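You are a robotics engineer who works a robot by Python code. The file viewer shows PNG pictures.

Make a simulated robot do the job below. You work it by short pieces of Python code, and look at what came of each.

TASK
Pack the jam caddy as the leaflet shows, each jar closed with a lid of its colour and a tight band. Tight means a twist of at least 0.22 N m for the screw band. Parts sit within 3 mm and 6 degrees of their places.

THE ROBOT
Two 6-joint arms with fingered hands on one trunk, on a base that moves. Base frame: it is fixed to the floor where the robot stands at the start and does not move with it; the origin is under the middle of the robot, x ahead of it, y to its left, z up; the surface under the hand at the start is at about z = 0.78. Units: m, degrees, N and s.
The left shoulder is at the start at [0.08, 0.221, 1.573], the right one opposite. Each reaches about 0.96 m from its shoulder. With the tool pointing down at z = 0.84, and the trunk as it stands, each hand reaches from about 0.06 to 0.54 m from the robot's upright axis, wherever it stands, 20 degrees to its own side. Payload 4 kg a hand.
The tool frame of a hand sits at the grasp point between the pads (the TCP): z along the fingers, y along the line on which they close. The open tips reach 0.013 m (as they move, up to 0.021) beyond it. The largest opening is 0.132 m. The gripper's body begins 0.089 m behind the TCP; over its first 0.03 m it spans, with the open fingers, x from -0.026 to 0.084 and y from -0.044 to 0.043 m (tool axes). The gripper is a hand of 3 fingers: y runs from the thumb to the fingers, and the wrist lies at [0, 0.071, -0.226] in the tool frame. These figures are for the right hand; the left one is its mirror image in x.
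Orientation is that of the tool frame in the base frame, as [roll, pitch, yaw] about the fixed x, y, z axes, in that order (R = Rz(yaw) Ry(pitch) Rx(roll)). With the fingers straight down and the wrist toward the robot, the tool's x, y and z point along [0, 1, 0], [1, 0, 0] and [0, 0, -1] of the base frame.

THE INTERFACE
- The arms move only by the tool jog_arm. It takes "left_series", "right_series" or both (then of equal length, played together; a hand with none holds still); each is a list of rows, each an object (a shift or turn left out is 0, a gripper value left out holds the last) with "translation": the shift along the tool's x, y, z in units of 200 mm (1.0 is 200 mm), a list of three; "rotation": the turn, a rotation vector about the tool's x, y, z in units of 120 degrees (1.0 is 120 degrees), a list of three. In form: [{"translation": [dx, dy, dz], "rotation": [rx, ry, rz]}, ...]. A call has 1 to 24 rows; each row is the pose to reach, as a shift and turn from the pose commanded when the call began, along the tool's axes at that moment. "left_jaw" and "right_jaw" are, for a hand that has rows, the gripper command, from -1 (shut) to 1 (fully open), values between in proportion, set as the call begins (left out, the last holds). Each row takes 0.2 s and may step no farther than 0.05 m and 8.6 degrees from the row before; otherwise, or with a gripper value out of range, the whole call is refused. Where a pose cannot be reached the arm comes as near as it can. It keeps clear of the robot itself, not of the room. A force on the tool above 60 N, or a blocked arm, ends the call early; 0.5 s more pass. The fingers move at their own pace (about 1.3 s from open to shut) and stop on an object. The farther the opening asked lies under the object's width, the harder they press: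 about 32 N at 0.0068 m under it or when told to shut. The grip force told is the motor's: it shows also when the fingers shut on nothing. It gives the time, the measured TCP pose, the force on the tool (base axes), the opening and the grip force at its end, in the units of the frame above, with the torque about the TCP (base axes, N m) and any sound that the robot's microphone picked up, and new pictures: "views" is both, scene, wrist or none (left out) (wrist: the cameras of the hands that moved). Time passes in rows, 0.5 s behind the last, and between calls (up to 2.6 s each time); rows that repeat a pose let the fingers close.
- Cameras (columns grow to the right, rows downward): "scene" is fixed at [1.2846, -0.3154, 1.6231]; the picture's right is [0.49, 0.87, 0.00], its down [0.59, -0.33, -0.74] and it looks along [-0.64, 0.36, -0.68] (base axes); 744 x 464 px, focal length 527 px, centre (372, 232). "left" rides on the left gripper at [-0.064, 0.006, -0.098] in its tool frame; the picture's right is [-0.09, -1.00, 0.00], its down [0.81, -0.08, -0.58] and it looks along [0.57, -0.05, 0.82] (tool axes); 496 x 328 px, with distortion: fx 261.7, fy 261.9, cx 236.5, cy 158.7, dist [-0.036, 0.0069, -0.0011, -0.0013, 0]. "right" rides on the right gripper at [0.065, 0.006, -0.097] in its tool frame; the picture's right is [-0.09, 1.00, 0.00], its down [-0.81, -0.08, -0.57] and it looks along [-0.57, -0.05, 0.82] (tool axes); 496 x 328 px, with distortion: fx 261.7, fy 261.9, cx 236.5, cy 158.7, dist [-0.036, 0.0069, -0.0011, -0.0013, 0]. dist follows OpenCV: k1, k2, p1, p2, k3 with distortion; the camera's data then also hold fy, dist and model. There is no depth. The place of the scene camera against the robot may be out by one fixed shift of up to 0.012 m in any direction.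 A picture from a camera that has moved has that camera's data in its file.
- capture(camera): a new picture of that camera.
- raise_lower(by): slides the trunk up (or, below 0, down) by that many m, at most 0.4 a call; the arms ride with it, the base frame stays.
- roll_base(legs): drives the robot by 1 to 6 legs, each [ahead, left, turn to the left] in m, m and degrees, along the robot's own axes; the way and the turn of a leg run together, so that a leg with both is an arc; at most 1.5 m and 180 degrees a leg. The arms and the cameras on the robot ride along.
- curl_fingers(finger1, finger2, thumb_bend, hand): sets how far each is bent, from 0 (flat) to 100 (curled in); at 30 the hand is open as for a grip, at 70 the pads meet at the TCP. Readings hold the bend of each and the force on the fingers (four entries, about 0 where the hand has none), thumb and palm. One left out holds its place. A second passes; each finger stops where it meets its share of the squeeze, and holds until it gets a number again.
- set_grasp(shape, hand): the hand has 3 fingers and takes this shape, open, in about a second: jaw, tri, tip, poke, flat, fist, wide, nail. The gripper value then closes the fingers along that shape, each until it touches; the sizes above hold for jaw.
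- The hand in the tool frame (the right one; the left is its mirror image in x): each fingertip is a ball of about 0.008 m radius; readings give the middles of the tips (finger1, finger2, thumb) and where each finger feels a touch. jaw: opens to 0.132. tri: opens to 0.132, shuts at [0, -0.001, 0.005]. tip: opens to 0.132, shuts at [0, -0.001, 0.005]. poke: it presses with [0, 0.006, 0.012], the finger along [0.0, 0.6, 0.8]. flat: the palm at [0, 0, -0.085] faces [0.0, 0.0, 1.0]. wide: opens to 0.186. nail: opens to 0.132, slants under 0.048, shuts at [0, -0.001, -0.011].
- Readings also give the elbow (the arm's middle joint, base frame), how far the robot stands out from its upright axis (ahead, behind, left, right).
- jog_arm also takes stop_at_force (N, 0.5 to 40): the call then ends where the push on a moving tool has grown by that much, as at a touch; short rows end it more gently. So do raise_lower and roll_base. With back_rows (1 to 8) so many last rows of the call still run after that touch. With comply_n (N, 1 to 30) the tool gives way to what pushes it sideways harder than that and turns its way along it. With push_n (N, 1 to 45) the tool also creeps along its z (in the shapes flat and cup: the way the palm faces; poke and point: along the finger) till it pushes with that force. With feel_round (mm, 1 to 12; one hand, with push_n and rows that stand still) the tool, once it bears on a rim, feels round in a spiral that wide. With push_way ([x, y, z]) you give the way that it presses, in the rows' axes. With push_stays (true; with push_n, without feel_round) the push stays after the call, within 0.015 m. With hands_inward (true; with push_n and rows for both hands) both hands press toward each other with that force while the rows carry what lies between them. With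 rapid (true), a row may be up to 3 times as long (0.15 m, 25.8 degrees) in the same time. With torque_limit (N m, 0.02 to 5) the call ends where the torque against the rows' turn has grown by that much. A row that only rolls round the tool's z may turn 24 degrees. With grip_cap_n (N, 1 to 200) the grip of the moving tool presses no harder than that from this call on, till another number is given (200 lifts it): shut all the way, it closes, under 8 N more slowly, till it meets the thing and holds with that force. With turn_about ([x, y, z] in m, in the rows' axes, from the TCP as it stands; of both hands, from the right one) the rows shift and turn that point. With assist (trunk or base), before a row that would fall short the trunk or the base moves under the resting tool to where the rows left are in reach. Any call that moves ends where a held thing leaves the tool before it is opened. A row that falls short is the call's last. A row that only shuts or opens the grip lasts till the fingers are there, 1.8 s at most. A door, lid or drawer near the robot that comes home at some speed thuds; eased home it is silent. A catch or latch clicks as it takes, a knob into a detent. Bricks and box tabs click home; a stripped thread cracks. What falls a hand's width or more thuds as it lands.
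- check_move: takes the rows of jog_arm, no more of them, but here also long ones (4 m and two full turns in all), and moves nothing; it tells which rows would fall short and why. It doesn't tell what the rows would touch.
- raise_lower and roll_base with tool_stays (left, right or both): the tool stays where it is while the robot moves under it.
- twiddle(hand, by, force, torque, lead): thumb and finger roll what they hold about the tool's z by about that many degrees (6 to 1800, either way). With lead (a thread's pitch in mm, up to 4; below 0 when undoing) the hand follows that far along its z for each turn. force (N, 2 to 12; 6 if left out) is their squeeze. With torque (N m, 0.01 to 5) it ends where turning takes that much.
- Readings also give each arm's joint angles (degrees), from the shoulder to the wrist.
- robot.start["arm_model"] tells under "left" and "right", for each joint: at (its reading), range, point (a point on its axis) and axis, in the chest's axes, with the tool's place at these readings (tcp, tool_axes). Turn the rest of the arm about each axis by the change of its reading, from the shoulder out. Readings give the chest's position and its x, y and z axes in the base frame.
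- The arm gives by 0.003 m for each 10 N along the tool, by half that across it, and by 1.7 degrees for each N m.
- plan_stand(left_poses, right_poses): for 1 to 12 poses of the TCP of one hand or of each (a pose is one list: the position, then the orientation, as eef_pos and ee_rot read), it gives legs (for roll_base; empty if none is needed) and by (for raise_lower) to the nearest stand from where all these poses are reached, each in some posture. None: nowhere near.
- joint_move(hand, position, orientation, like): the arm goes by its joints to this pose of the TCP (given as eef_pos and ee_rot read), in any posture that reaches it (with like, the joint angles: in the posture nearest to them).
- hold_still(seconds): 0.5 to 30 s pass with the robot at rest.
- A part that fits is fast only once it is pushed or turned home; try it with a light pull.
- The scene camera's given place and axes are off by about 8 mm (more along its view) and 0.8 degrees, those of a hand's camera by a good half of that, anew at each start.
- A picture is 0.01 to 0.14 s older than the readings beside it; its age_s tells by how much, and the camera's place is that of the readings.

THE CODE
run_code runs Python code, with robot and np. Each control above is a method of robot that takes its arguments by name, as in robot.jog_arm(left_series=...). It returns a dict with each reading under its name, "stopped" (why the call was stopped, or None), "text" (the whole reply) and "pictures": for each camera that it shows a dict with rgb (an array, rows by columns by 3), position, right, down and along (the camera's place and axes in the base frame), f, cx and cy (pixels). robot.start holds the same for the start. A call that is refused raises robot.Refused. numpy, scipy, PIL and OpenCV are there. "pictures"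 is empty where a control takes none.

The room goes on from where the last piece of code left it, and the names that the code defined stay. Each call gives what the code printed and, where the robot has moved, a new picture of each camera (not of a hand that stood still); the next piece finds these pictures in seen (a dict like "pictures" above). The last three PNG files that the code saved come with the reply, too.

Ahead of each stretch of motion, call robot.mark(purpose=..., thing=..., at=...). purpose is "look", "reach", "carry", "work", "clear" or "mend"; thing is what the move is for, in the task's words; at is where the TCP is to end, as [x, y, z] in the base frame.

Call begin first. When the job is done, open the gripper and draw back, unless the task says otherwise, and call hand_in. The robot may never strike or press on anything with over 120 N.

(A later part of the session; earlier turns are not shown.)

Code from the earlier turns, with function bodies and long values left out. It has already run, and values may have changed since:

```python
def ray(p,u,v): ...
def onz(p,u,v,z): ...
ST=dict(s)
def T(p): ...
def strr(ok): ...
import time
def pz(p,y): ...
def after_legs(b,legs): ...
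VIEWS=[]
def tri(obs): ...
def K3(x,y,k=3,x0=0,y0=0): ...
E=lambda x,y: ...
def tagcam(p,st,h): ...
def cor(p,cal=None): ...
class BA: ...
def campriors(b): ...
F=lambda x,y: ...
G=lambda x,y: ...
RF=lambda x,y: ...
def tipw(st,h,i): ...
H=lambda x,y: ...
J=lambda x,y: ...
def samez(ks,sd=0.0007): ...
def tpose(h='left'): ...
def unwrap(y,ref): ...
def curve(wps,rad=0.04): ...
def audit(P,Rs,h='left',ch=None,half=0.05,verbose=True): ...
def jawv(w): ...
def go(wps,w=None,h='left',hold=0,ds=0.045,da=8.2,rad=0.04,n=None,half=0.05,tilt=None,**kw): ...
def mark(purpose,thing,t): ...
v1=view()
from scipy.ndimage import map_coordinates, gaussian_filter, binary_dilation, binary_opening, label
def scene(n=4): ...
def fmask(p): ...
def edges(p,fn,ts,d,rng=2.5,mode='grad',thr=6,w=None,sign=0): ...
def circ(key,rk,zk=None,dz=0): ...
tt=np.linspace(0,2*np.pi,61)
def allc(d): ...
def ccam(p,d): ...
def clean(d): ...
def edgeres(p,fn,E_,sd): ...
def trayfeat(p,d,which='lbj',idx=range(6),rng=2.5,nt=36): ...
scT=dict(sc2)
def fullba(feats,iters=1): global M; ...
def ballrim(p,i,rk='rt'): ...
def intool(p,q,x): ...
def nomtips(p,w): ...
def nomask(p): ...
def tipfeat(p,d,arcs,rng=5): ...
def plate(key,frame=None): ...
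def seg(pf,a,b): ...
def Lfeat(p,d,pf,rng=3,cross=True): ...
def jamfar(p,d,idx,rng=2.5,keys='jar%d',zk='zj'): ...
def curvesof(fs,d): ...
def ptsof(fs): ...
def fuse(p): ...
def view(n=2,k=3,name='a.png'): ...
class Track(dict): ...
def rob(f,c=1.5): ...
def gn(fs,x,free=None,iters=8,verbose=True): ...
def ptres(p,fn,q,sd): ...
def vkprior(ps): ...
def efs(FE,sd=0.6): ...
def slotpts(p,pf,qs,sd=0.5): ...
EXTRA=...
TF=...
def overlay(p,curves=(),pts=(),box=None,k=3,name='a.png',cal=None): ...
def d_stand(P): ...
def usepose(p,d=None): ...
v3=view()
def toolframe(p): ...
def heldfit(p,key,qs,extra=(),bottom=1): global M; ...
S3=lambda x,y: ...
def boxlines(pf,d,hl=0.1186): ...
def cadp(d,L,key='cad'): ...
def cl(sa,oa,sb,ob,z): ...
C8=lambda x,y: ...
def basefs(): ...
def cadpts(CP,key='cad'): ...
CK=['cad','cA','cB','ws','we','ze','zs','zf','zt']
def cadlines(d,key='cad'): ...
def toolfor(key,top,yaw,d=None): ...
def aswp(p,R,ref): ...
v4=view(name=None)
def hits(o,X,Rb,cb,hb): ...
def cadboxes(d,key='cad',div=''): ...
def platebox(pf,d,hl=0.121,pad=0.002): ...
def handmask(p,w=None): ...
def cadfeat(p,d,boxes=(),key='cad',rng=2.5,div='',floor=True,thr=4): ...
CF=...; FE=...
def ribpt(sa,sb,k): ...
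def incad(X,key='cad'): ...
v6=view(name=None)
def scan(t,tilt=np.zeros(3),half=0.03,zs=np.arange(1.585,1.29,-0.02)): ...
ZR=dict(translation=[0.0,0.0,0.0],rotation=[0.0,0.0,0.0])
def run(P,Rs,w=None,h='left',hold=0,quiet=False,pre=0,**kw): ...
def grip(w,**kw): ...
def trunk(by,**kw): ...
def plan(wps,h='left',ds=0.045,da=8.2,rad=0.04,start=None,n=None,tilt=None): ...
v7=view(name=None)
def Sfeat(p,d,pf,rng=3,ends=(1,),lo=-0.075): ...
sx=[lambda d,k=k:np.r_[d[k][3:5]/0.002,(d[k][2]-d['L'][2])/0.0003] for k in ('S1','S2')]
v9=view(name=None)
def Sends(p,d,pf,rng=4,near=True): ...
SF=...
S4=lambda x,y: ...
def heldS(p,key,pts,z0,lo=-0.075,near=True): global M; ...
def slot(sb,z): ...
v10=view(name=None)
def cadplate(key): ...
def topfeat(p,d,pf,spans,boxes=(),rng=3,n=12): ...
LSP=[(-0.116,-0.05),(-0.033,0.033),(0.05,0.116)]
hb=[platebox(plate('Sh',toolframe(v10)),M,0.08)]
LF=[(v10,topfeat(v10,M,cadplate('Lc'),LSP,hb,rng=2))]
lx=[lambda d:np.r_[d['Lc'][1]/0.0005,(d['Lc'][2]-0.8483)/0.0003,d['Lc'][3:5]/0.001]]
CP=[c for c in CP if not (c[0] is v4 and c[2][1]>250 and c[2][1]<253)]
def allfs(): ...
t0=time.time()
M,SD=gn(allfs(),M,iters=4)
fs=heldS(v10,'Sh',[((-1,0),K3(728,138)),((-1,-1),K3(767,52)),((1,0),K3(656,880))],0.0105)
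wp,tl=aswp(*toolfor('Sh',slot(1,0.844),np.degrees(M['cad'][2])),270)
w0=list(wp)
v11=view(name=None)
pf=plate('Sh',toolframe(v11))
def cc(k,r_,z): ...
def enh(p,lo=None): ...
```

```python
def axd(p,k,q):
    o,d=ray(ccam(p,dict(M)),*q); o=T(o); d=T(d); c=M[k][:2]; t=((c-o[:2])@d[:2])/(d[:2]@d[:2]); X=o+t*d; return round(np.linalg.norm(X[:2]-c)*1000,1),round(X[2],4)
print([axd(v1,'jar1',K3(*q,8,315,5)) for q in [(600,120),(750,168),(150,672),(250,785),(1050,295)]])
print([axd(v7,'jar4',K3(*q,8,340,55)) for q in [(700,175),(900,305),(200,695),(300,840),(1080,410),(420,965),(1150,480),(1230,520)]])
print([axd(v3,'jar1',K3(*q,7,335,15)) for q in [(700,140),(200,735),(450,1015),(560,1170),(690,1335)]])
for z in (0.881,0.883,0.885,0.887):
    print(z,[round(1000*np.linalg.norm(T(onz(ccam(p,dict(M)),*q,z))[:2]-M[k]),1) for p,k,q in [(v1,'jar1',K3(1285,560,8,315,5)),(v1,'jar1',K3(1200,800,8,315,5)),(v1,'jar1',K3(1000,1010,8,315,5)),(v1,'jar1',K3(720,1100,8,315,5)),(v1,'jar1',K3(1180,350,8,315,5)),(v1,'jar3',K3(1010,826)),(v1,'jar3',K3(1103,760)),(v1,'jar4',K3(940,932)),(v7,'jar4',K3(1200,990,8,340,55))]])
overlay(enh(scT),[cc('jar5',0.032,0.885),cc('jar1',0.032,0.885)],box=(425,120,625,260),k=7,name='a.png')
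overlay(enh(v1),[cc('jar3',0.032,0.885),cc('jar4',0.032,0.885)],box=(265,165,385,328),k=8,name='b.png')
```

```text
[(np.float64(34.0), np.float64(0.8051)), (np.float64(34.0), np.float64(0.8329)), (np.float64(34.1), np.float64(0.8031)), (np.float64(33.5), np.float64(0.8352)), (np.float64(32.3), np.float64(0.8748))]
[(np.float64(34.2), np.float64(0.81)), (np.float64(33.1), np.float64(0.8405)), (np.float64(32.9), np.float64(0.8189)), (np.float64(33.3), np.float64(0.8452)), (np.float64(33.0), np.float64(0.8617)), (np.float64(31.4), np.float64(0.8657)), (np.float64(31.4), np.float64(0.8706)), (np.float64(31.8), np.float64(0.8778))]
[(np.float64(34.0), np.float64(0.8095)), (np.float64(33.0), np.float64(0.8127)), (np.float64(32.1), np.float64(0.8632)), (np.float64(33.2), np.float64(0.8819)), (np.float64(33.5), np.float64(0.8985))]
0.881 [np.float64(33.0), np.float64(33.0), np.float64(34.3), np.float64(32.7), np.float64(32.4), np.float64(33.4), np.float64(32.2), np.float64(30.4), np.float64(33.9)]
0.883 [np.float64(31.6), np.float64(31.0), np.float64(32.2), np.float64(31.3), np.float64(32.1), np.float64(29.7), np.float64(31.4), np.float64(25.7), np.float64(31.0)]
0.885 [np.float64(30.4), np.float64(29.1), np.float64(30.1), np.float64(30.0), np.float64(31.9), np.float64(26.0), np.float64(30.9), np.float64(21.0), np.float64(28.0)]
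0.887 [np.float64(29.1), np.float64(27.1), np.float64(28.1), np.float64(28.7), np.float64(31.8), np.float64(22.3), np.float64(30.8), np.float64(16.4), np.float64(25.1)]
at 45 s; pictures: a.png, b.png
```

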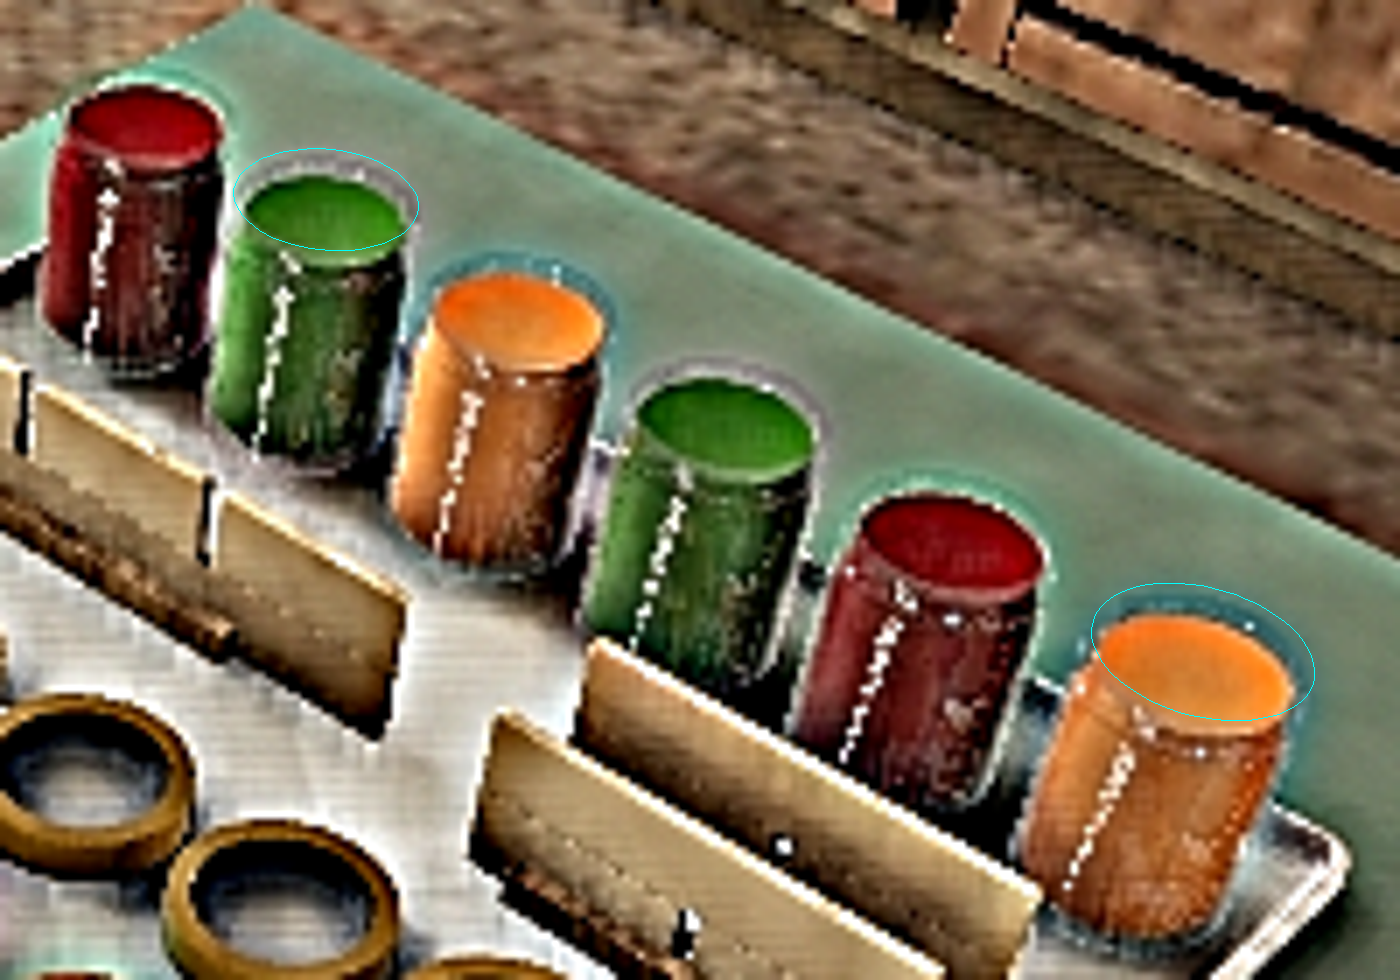

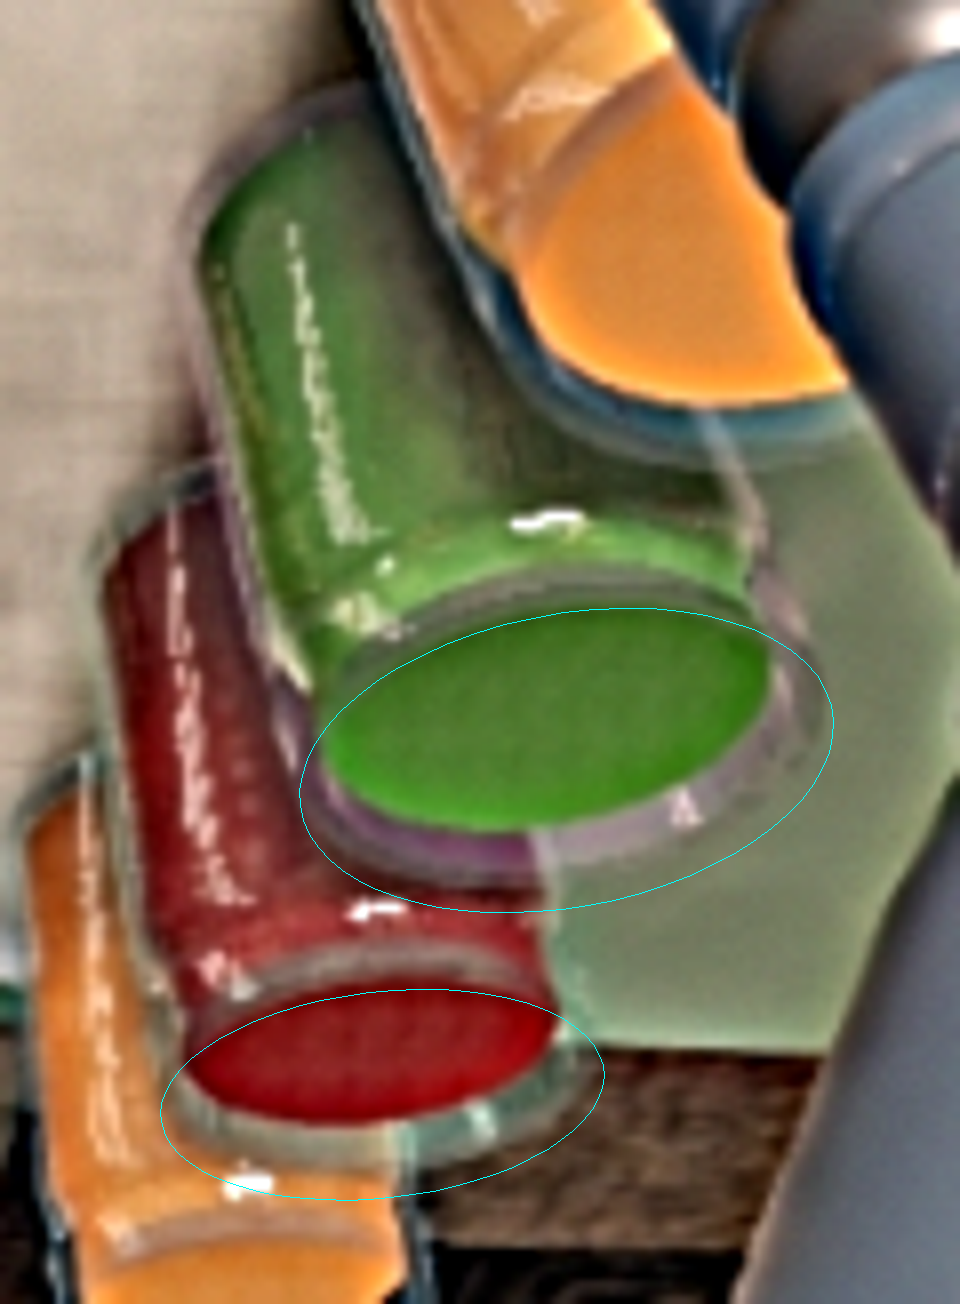

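```python
usepose(v11); t=tpose()
g2=[0.7565,M['S2'][1],0.838,270]
mark('reach','short divider',g2)
r=go([[t[0],t[1],0.905,t[3]],[0.735,0.03,0.925,270],[g2[0],g2[1],0.915,270]],w=0.024,pre=1,half=0.03,rad=0.04)
v12=view(name=None); handmask(v12)
def locate(p,fs,free=()):
    global M
    M,sd=gn(vkprior([p])+efs([(p,fs)]),M,free=[p['vk']]+list(free)); usepose(p); print(p['vk'],(M[p['vk']]*1000).round(1),'tool',tpose())
fs=trayfeat(v12,M,'lb',rng=3,nt=50)+jamfar(v12,M,range(6)); FE.append((v12,fs))
f2=Sfeat(v12,M,plate('S2'),ends=())+Sends(v12,M,plate('S2'))
locate(v12,fs+f2)
overlay(v12,curvesof(fs+f2,M),ptsof(f2),name='a.png')
t=tpose()
assert abs(t[0]-g2[0])<0.003 and abs(t[1]-g2[1])<0.003
r=trunk(0.8385-t[2])
v13=view(name=None); handmask(v13)
fs=trayfeat(v13,M,'lb',rng=3,nt=50); f2=Sfeat(v13,M,plate('S2'),ends=(),rng=4)+Sends(v13,M,plate('S2')); locate(v13,fs+f2)
overlay(v13,curvesof(fs+f2,M),ptsof(f2),name='b.png')
```

```text
audit n=13 stretch 0.694 jointmargin 21 bend>=64 stand 0.047 column 0.143 jump 10 ok
left T [0.7561 0.2153 0.9137] z [ 0.002 -0.002 -1.   ] yaw -90.2 F [-0.1, 0.0, 0.0] M [0.02, -0.02, -0.01] w 0.0247 g 0.0 q [73.0, 30.7, 0.0, 45.1, -40.8, -64.2, -98.4]
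t 49.5 stopped: None []
   err mm [-0.4  0.9 -1.3] chest z 1.5653
view 12
rms 0.36 n 140 it 3
vk12 [ 0.6 -0.5  0.2 -0.8 -1.   1.1] tool [  0.7562   0.2154   0.9138 269.8068]
left T [0.757  0.2159 0.839 ] z [ 0.002 -0.002 -1.   ] yaw -90.2 F [0.2, -0.2, 1.3] M [0.01, 0.03, 0.02] w 0.0247 g 0.1 q [73.0, 30.7, 0.0, 45.1, -40.9, -64.2, -98.3]
t 51.0 stopped: None []
   chest z 1.4898
view 13
rms 0.55 n 70 it 4
vk13 [-0.4 -1.   0.   0.3 -0.3  0.8] tool [  0.7566   0.2153   0.8387 269.8109]
at 51 s; pictures: scene, right, left, a.png, b.png
```

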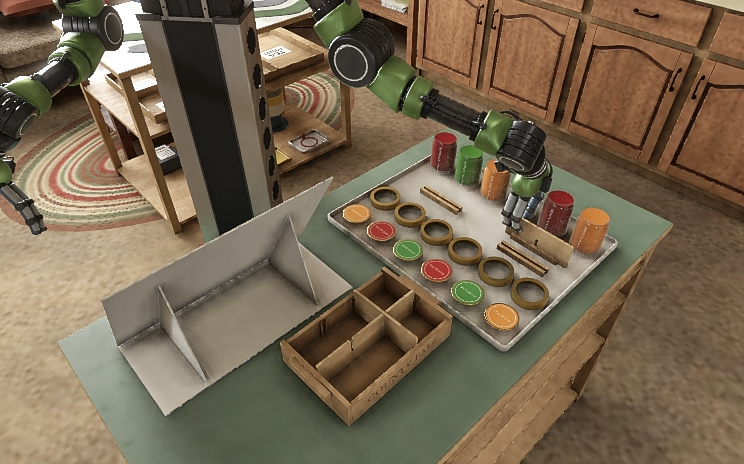

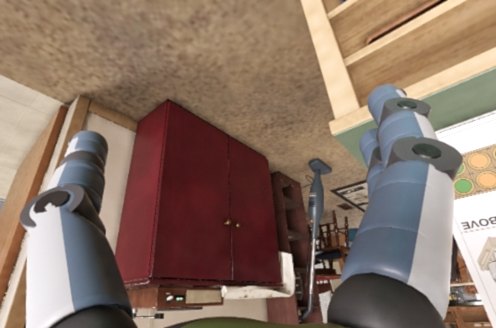

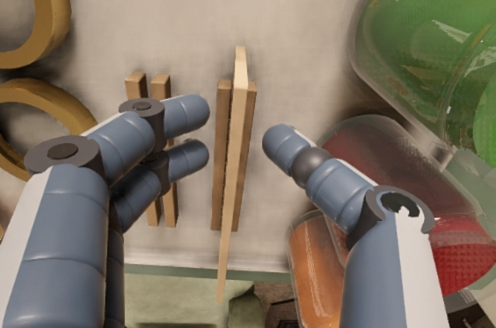

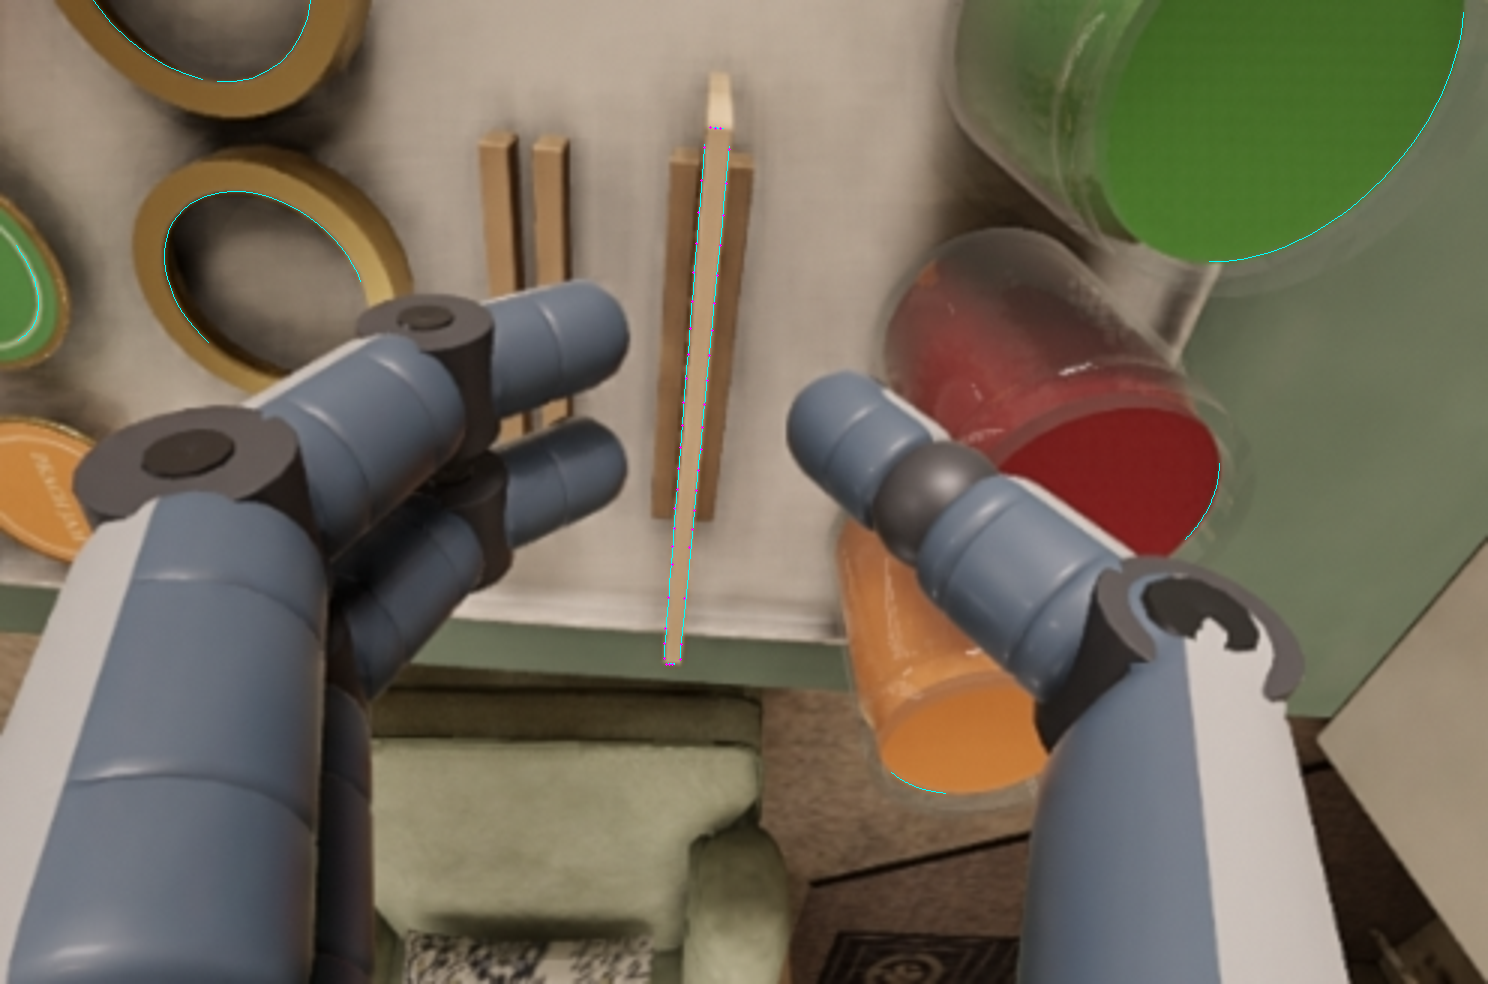

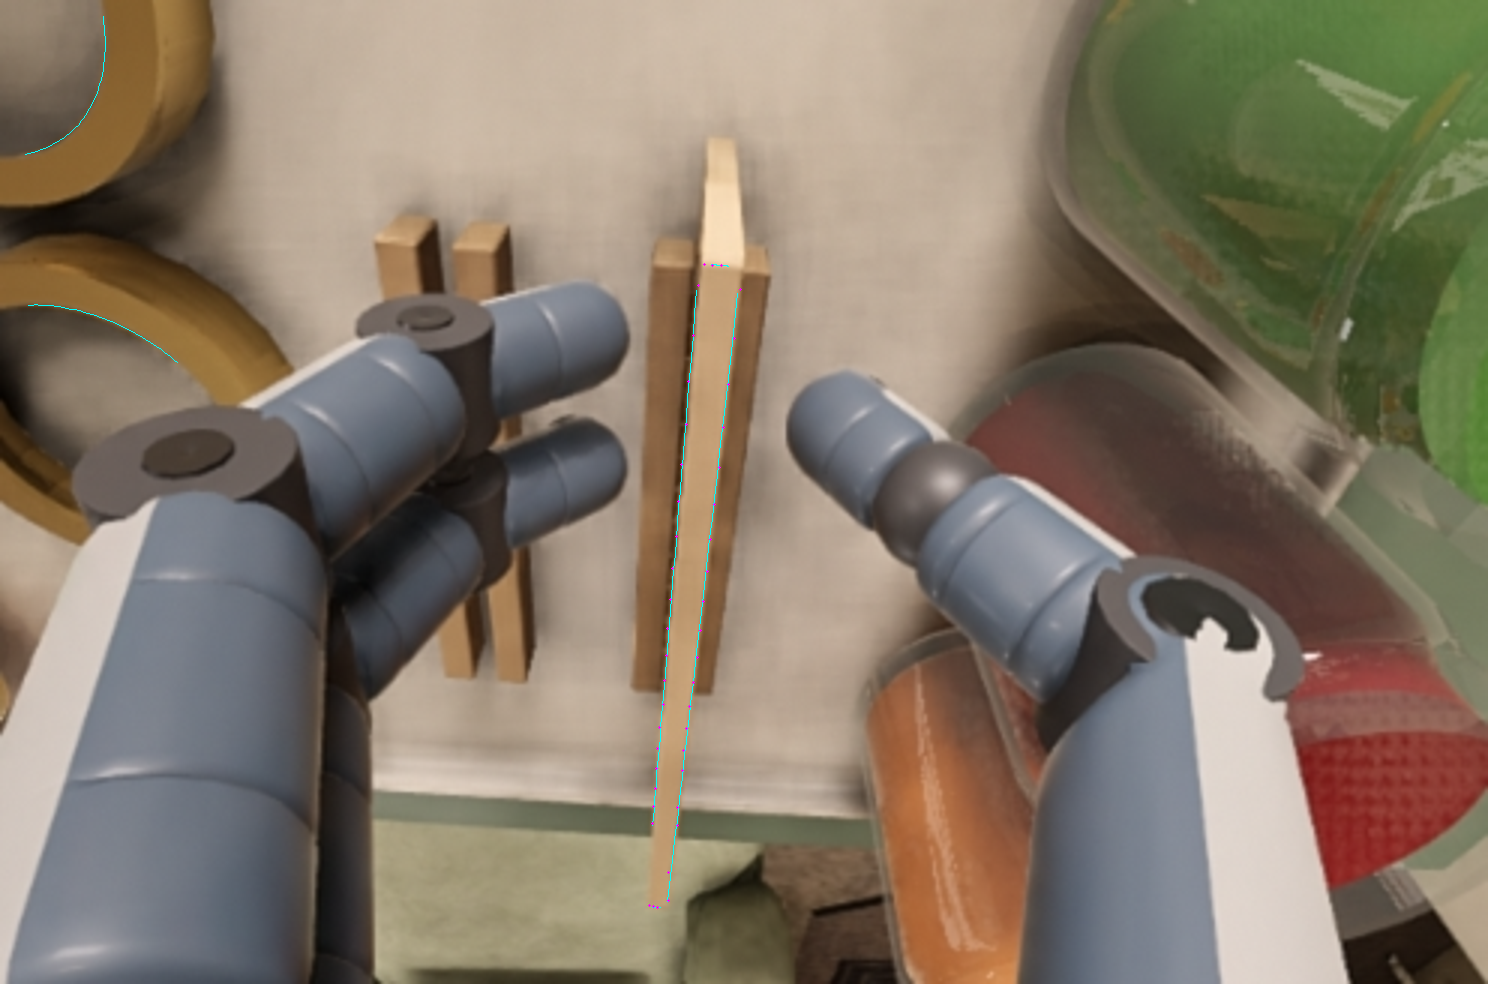

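```python
t=tpose(); z0=M['S2'][2]-t[2]; x0=M['S2'][0]-t[0]
r=go([[t[0],M['S2'][1],t[2],270]],w=0,n=1,hold=2,half=0.03); print(r['left_finger forces'])
assert r['left_gripper_force']>20
mark('carry','short divider',[0.695,-0.272,0.838])
r=trunk(0.058)
v14=view(name=None); handmask(v14)
M['Sh2']=np.array([x0,-0.0016,z0,0.12,0.004,0.002]); pf=plate('Sh2',toolframe(v14))
overlay(v14,boxlines(pf,M,0.0783),box=(150,0,330,328),k=4,name='a.png')
```

```text
audit n=1 stretch 0.695 jointmargin 35 bend>=64 stand 0.169 column 0.154 jump 0 ok
left T [0.756  0.2138 0.8376] z [-0.    -0.002 -1.   ] yaw -90.2 F [-0.1, -0.4, 0.6] M [0.0, 0.02, -0.04] w 0.0025 g 32.0 q [72.9, 30.6, 0.0, 45.1, -40.9, -64.3, -98.2]
t 52.3 stopped: None []
   err mm [-0.6 -0.5 -1.1] chest z 1.49
[6.0, 6.0, 0.0, 0.0, 11.7, 0.0]
left T [0.7568 0.215  0.8961] z [-0.    -0.002 -1.   ] yaw -90.2 F [0.9, 0.4, -0.2] M [-0.02, -0.01, -0.01] w 0.0031 g 31.5 q [72.9, 30.7, 0.0, 44.8, -41.0, -64.2, -98.1]
t 53.4 stopped: None []
   chest z 1.5484
view 14
at 53 s; pictures: scene, right, left, a.png
```

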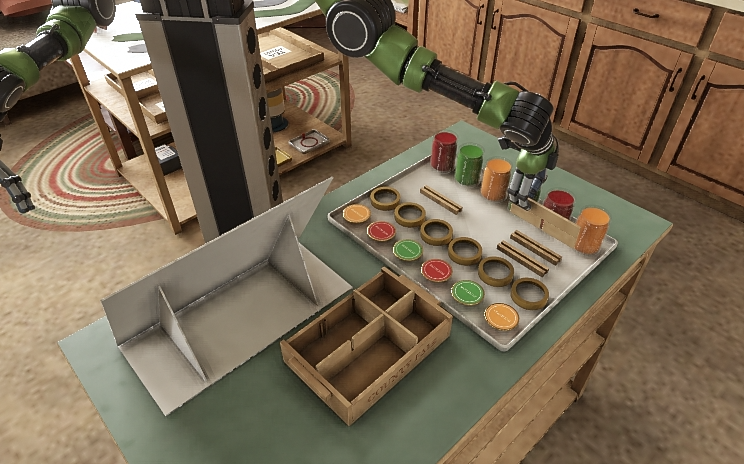

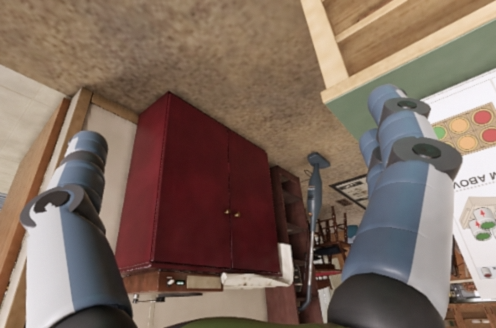

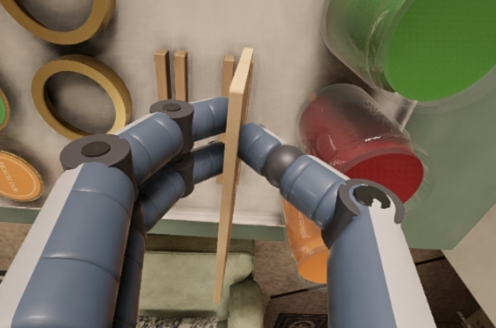

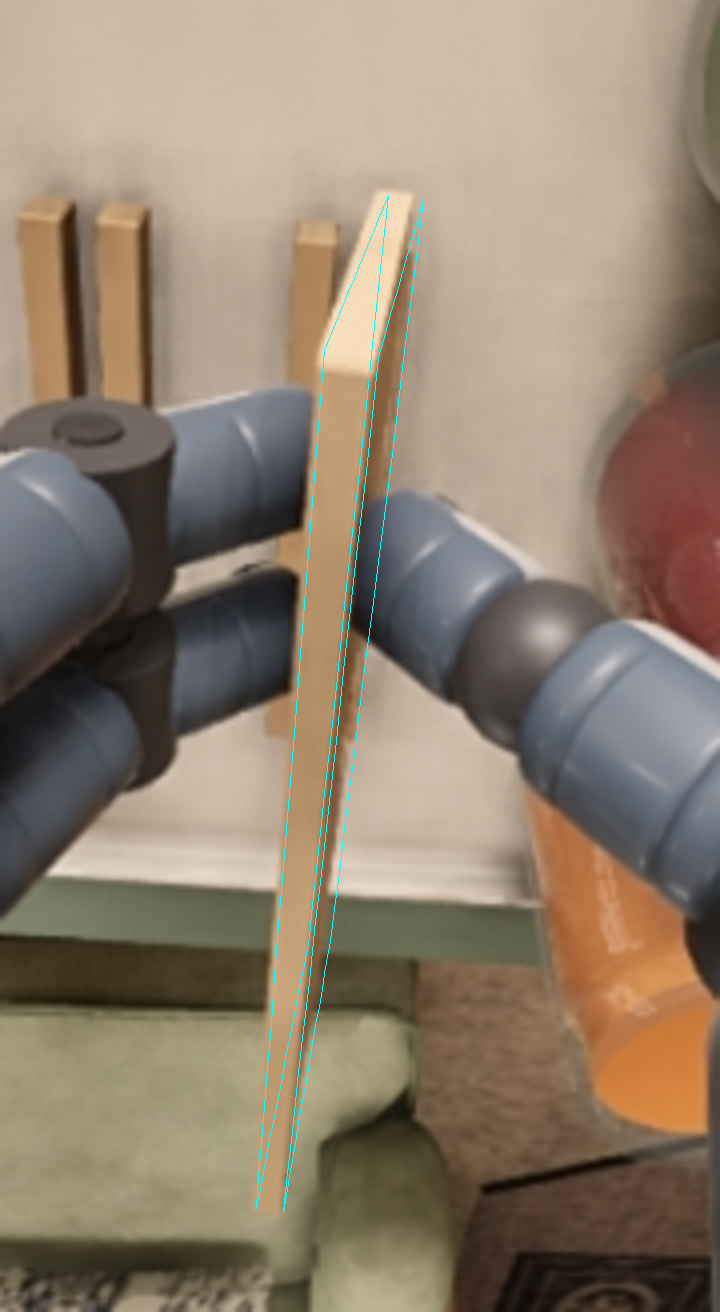

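```python
fs=heldS(v14,'Sh2',[((-1,0),S4(346,373)),((-1,-1),S4(397,191)),((1,0),S4(268,1216))],z0+0.0005)
usepose(v14)
wp,tl=aswp(*toolfor('Sh2',slot(-1,0.918),np.degrees(M['cad'][2])),270); print(wp,np.degrees(tl))
r=go([[0.745,0.10,0.93,270],[0.705,-0.22,0.93,271],wp],tilt=tl,rad=0.07,half=0.03)
v15=view(name=None); handmask(v15); pf=plate('Sh2',toolframe(v15))
hb=[platebox(pf,M,0.08)]
M['S1c']=np.array([0,0.0413,0.8483,0,0,0])
for it in range(2):
    fs=cadfeat(v15,M,hb,div='L1',rng=3-it)+topfeat(v15,M,cadplate('Lc'),LSP,hb,rng=2); locate(v15,fs)
CF.append((v15,cadfeat(v15,M,hb,div='L1',rng=2)))
print(incad(pf(M,[[0.079,0,-0.062],[-0.079,0,-0.062],[0,0,0]]))*1000)
overlay(v15,cadlines(M)+boxlines(pf,M,0.0783),ptsof(fs),name='a.png')
```

```text
rms 0.73 n 65 it 1
Sh2 [49.884  -2.328  10.7391] [ 6.1192  0.8408 -0.1578] [0.0002 0.0001 0.0003 0.0021 0.0028 0.001 ]
[np.float64(0.694230562272762), np.float64(-0.27096584602501045), np.float64(0.906351738362765), np.float64(271.6985179128008)] [-6.1201  0.8348 -0.0446]
audit n=14 stretch 0.691 jointmargin 13 bend>=65 stand 0.047 column 0.143 jump 8 ok
left T [ 0.6974 -0.2694  0.9064] z [ 0.016 -0.101 -0.995] yaw -88.1 F [-0.2, -0.5, -0.6] M [-0.01, -0.02, -0.04] w 0.0031 g 31.8 q [20.7, 21.4, 0.0, 62.5, -29.6, -101.1, -59.7]
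t 56.7 stopped: None []
   err mm [3.2 1.5 0. ] chest z 1.5478
view 15
rms 0.69 n 154 it 3
vk15 [-0.2 -0.   0.3  0.9 -0.4 -1.6] tool [  0.6965  -0.2691   0.9059 271.7959]
rms 0.70 n 155 it 1
vk15 [-0.2 -0.   0.3  0.9 -0.4 -1.7] tool [  0.6964  -0.2691   0.9059 271.7901]
[[ 81.1429 -39.0632 855.2439]
 [-76.8565 -39.2779 855.6171]
 [  2.2901 -39.5008 917.4295]]
at 57 s; pictures: scene, left, a.png
```

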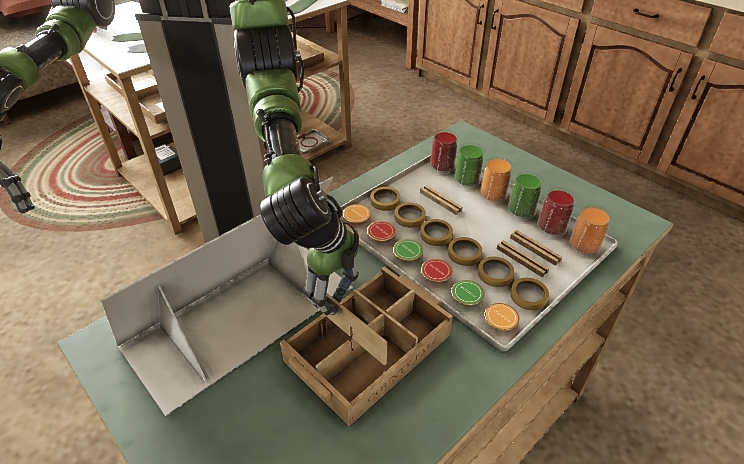

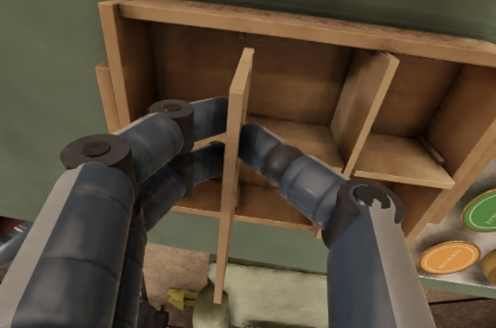

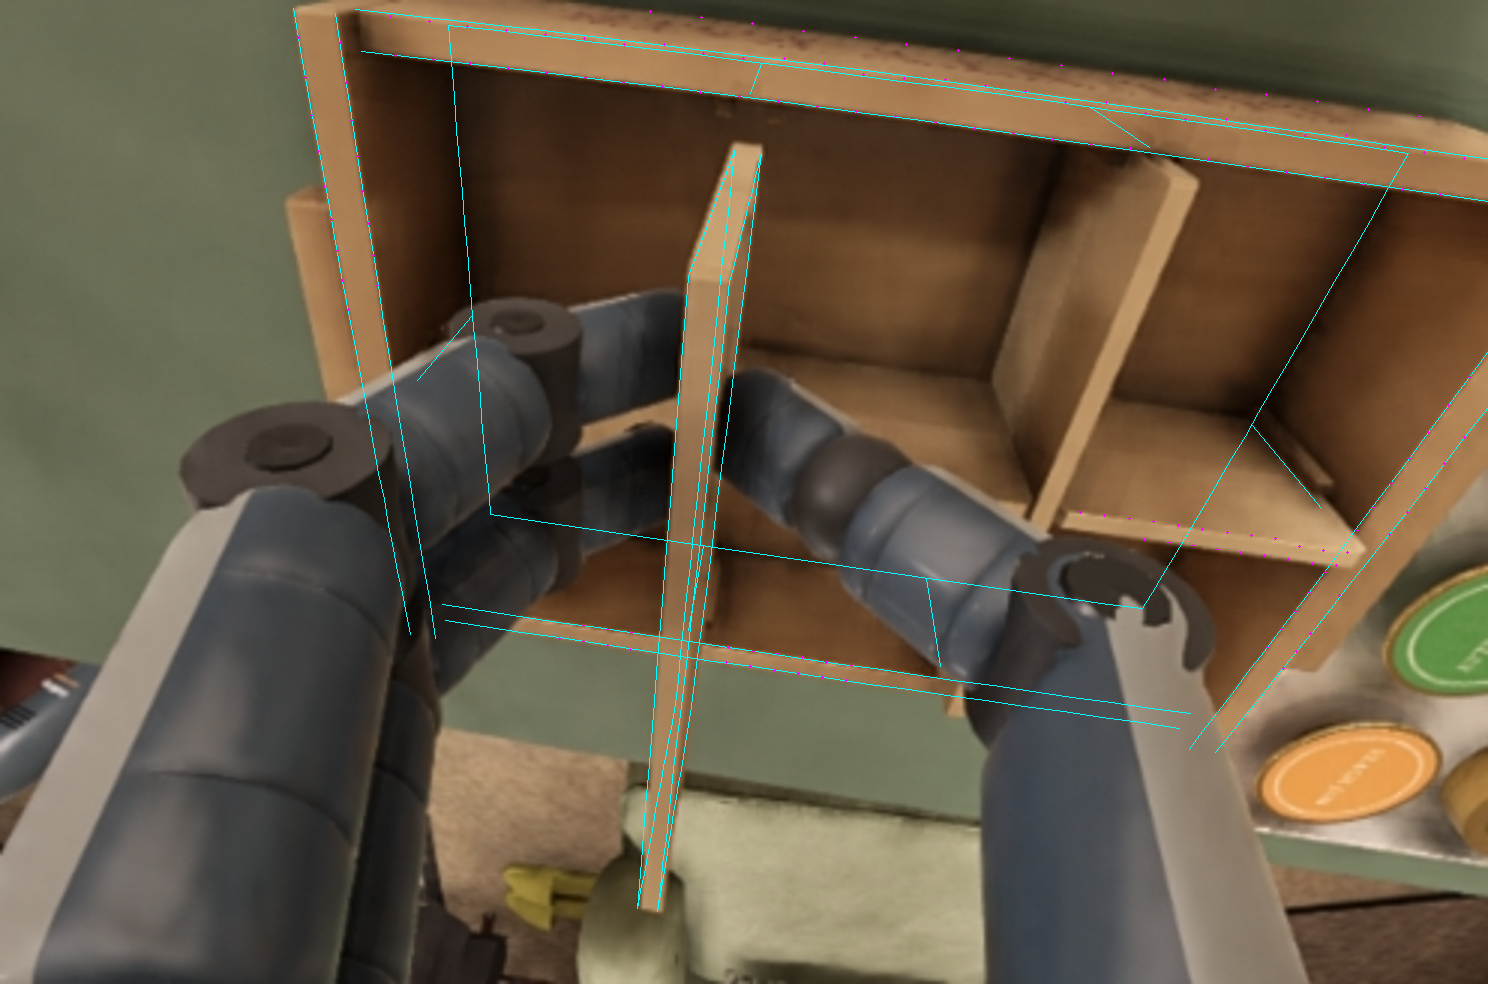

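```python
wp,tl=aswp(*toolfor('Sh2',slot(-1,0.844),np.degrees(M['cad'][2])),270)
w0=list(wp); w0[2]=tpose()[2]-0.003
r=go([w0,wp],tilt=tl,rad=0.002,half=0.03,ds=0.008,stop_at_force=5)
v16=view(name=None); handmask(v16); pf=plate('Sh2',toolframe(v16))
print(incad(pf(M,[[0.079,0,-0.062],[-0.079,0,-0.062],[0,0,0]]))*1000)
overlay(v16,cadlines(M)+boxlines(pf,M,0.0783),name='a.png')
```

```text
audit n=12 stretch 0.703 jointmargin 15 bend>=85 stand 0.034 column 0.150 jump 3 ok
left T [ 0.6931 -0.2748  0.8766] z [ 0.021 -0.107 -0.994] yaw -88.2 F [-1.0, -0.2, 2.0] M [-0.01, 0.05, -0.02] w 0.0033 g 31.7 q [20.2, 22.7, 0.0, 55.6, -28.8, -96.1, -56.4]
t 59.0 stopped: stopped in row 7 (left hand): the force on the tool changed by as much as was asked; the commanded pose now lies on the row's line, as far along as the tool got []
   err mm [-1.2 -3.9 44.2] chest z 1.5477
view 16
[[ 78.3668 -44.9291 826.0698]
 [-79.6326 -45.1926 825.7233]
 [ -0.769  -44.9856 887.8964]]
at 59 s; pictures: scene, left, a.png
```

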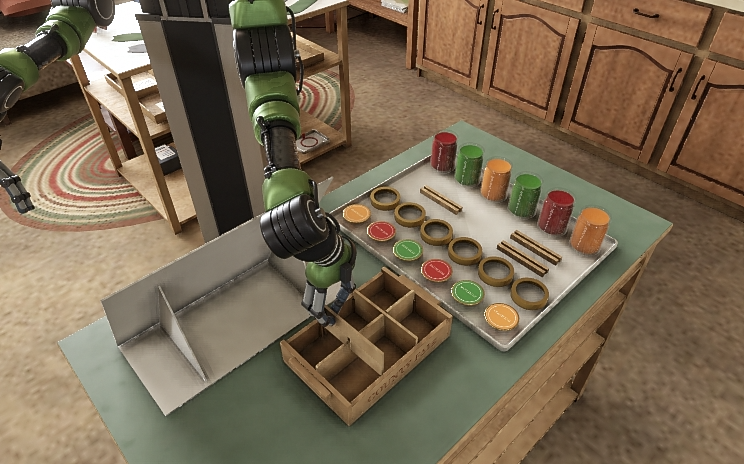

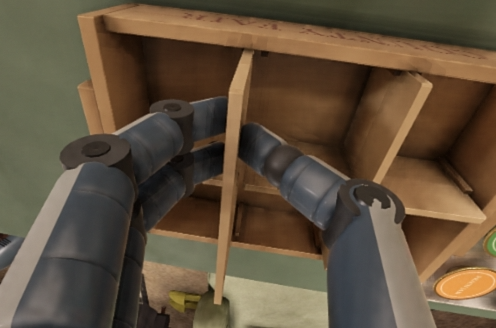

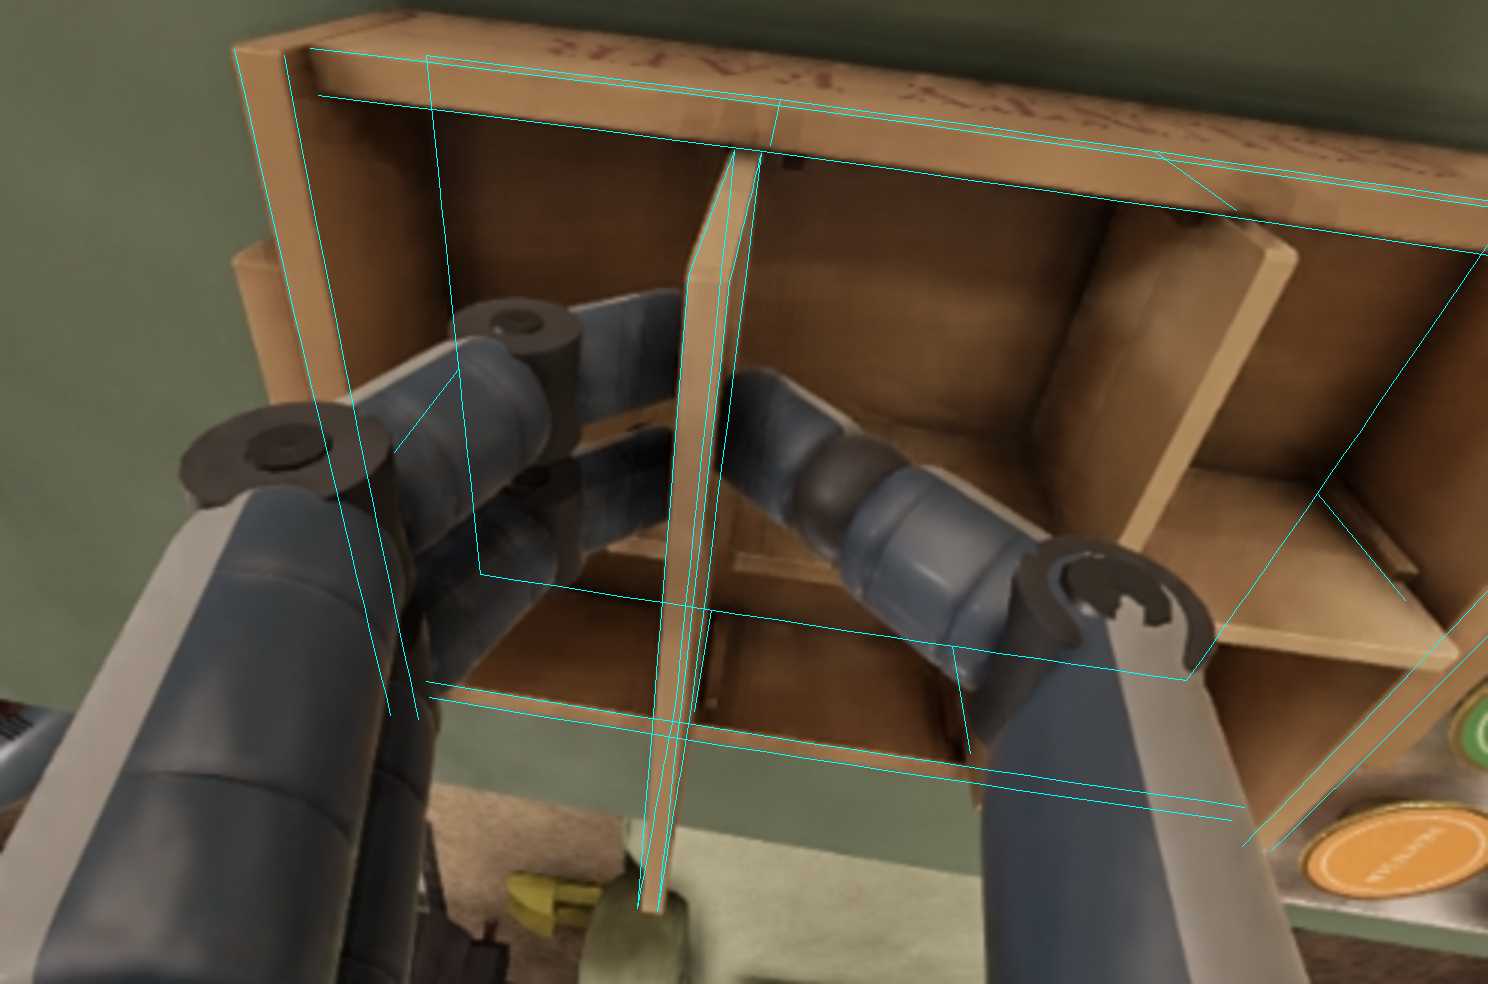

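```python
s16=scene(3); hb=[platebox(pf,M,0.08)]
for it in range(2):
    fs=cadfeat(v16,M,hb,div='L1',rng=3-it); fl=trayfeat(v16,M,'l',rng=3,nt=50); locate(v16,fs+fl)
print(incad(pf(M,[[0.079,0,-0.062],[-0.079,0,-0.062],[0,0,0]]))*1000)
overlay(v16,cadlines(M)+curvesof(fl,M)+[cadp(M,[[-0.0024,b_,0.8483],[0.0024,b_,0.8483]]) for b_ in (-0.0467,-0.036,0.036,0.0467,0.1186)],ptsof(fs+fl),name='a.png')
overlay(s16,cadlines(M),box=(275,260,460,430),k=7,name='c.png')
print(robot.check_move(left_series=[ZR])['text'],tipw(ST,'left',0),tipw(ST,'left',1),tipw(ST,'left',2))
```

```text
rms 0.71 n 151 it 5
vk16 [ 0.2  0.9  0.3  0.1 -0.1 -1.1] tool [  0.694   -0.274    0.8764 271.7185]
rms 0.69 n 149 it 2
vk16 [ 0.2  0.8  0.2  0.2 -0.4 -0.9] tool [  0.694   -0.274    0.8764 271.7244]
[[ 78.8173 -44.2949 826.3733]
 [-79.1822 -44.4109 825.9606]
 [ -0.3444 -44.28   888.1667]]
every row is in reach
left fingertips at the last pose, as now bent (base frame): [[0.729, -0.111, 0.874], [0.752, -0.104, 0.873], [0.737, -0.093, 0.874]] [ 0.7295 -0.1105  0.8732] [ 0.753  -0.1052  0.8724] [ 0.7377 -0.0927  0.8737]
at 59 s; pictures: scene, a.png, c.png
```

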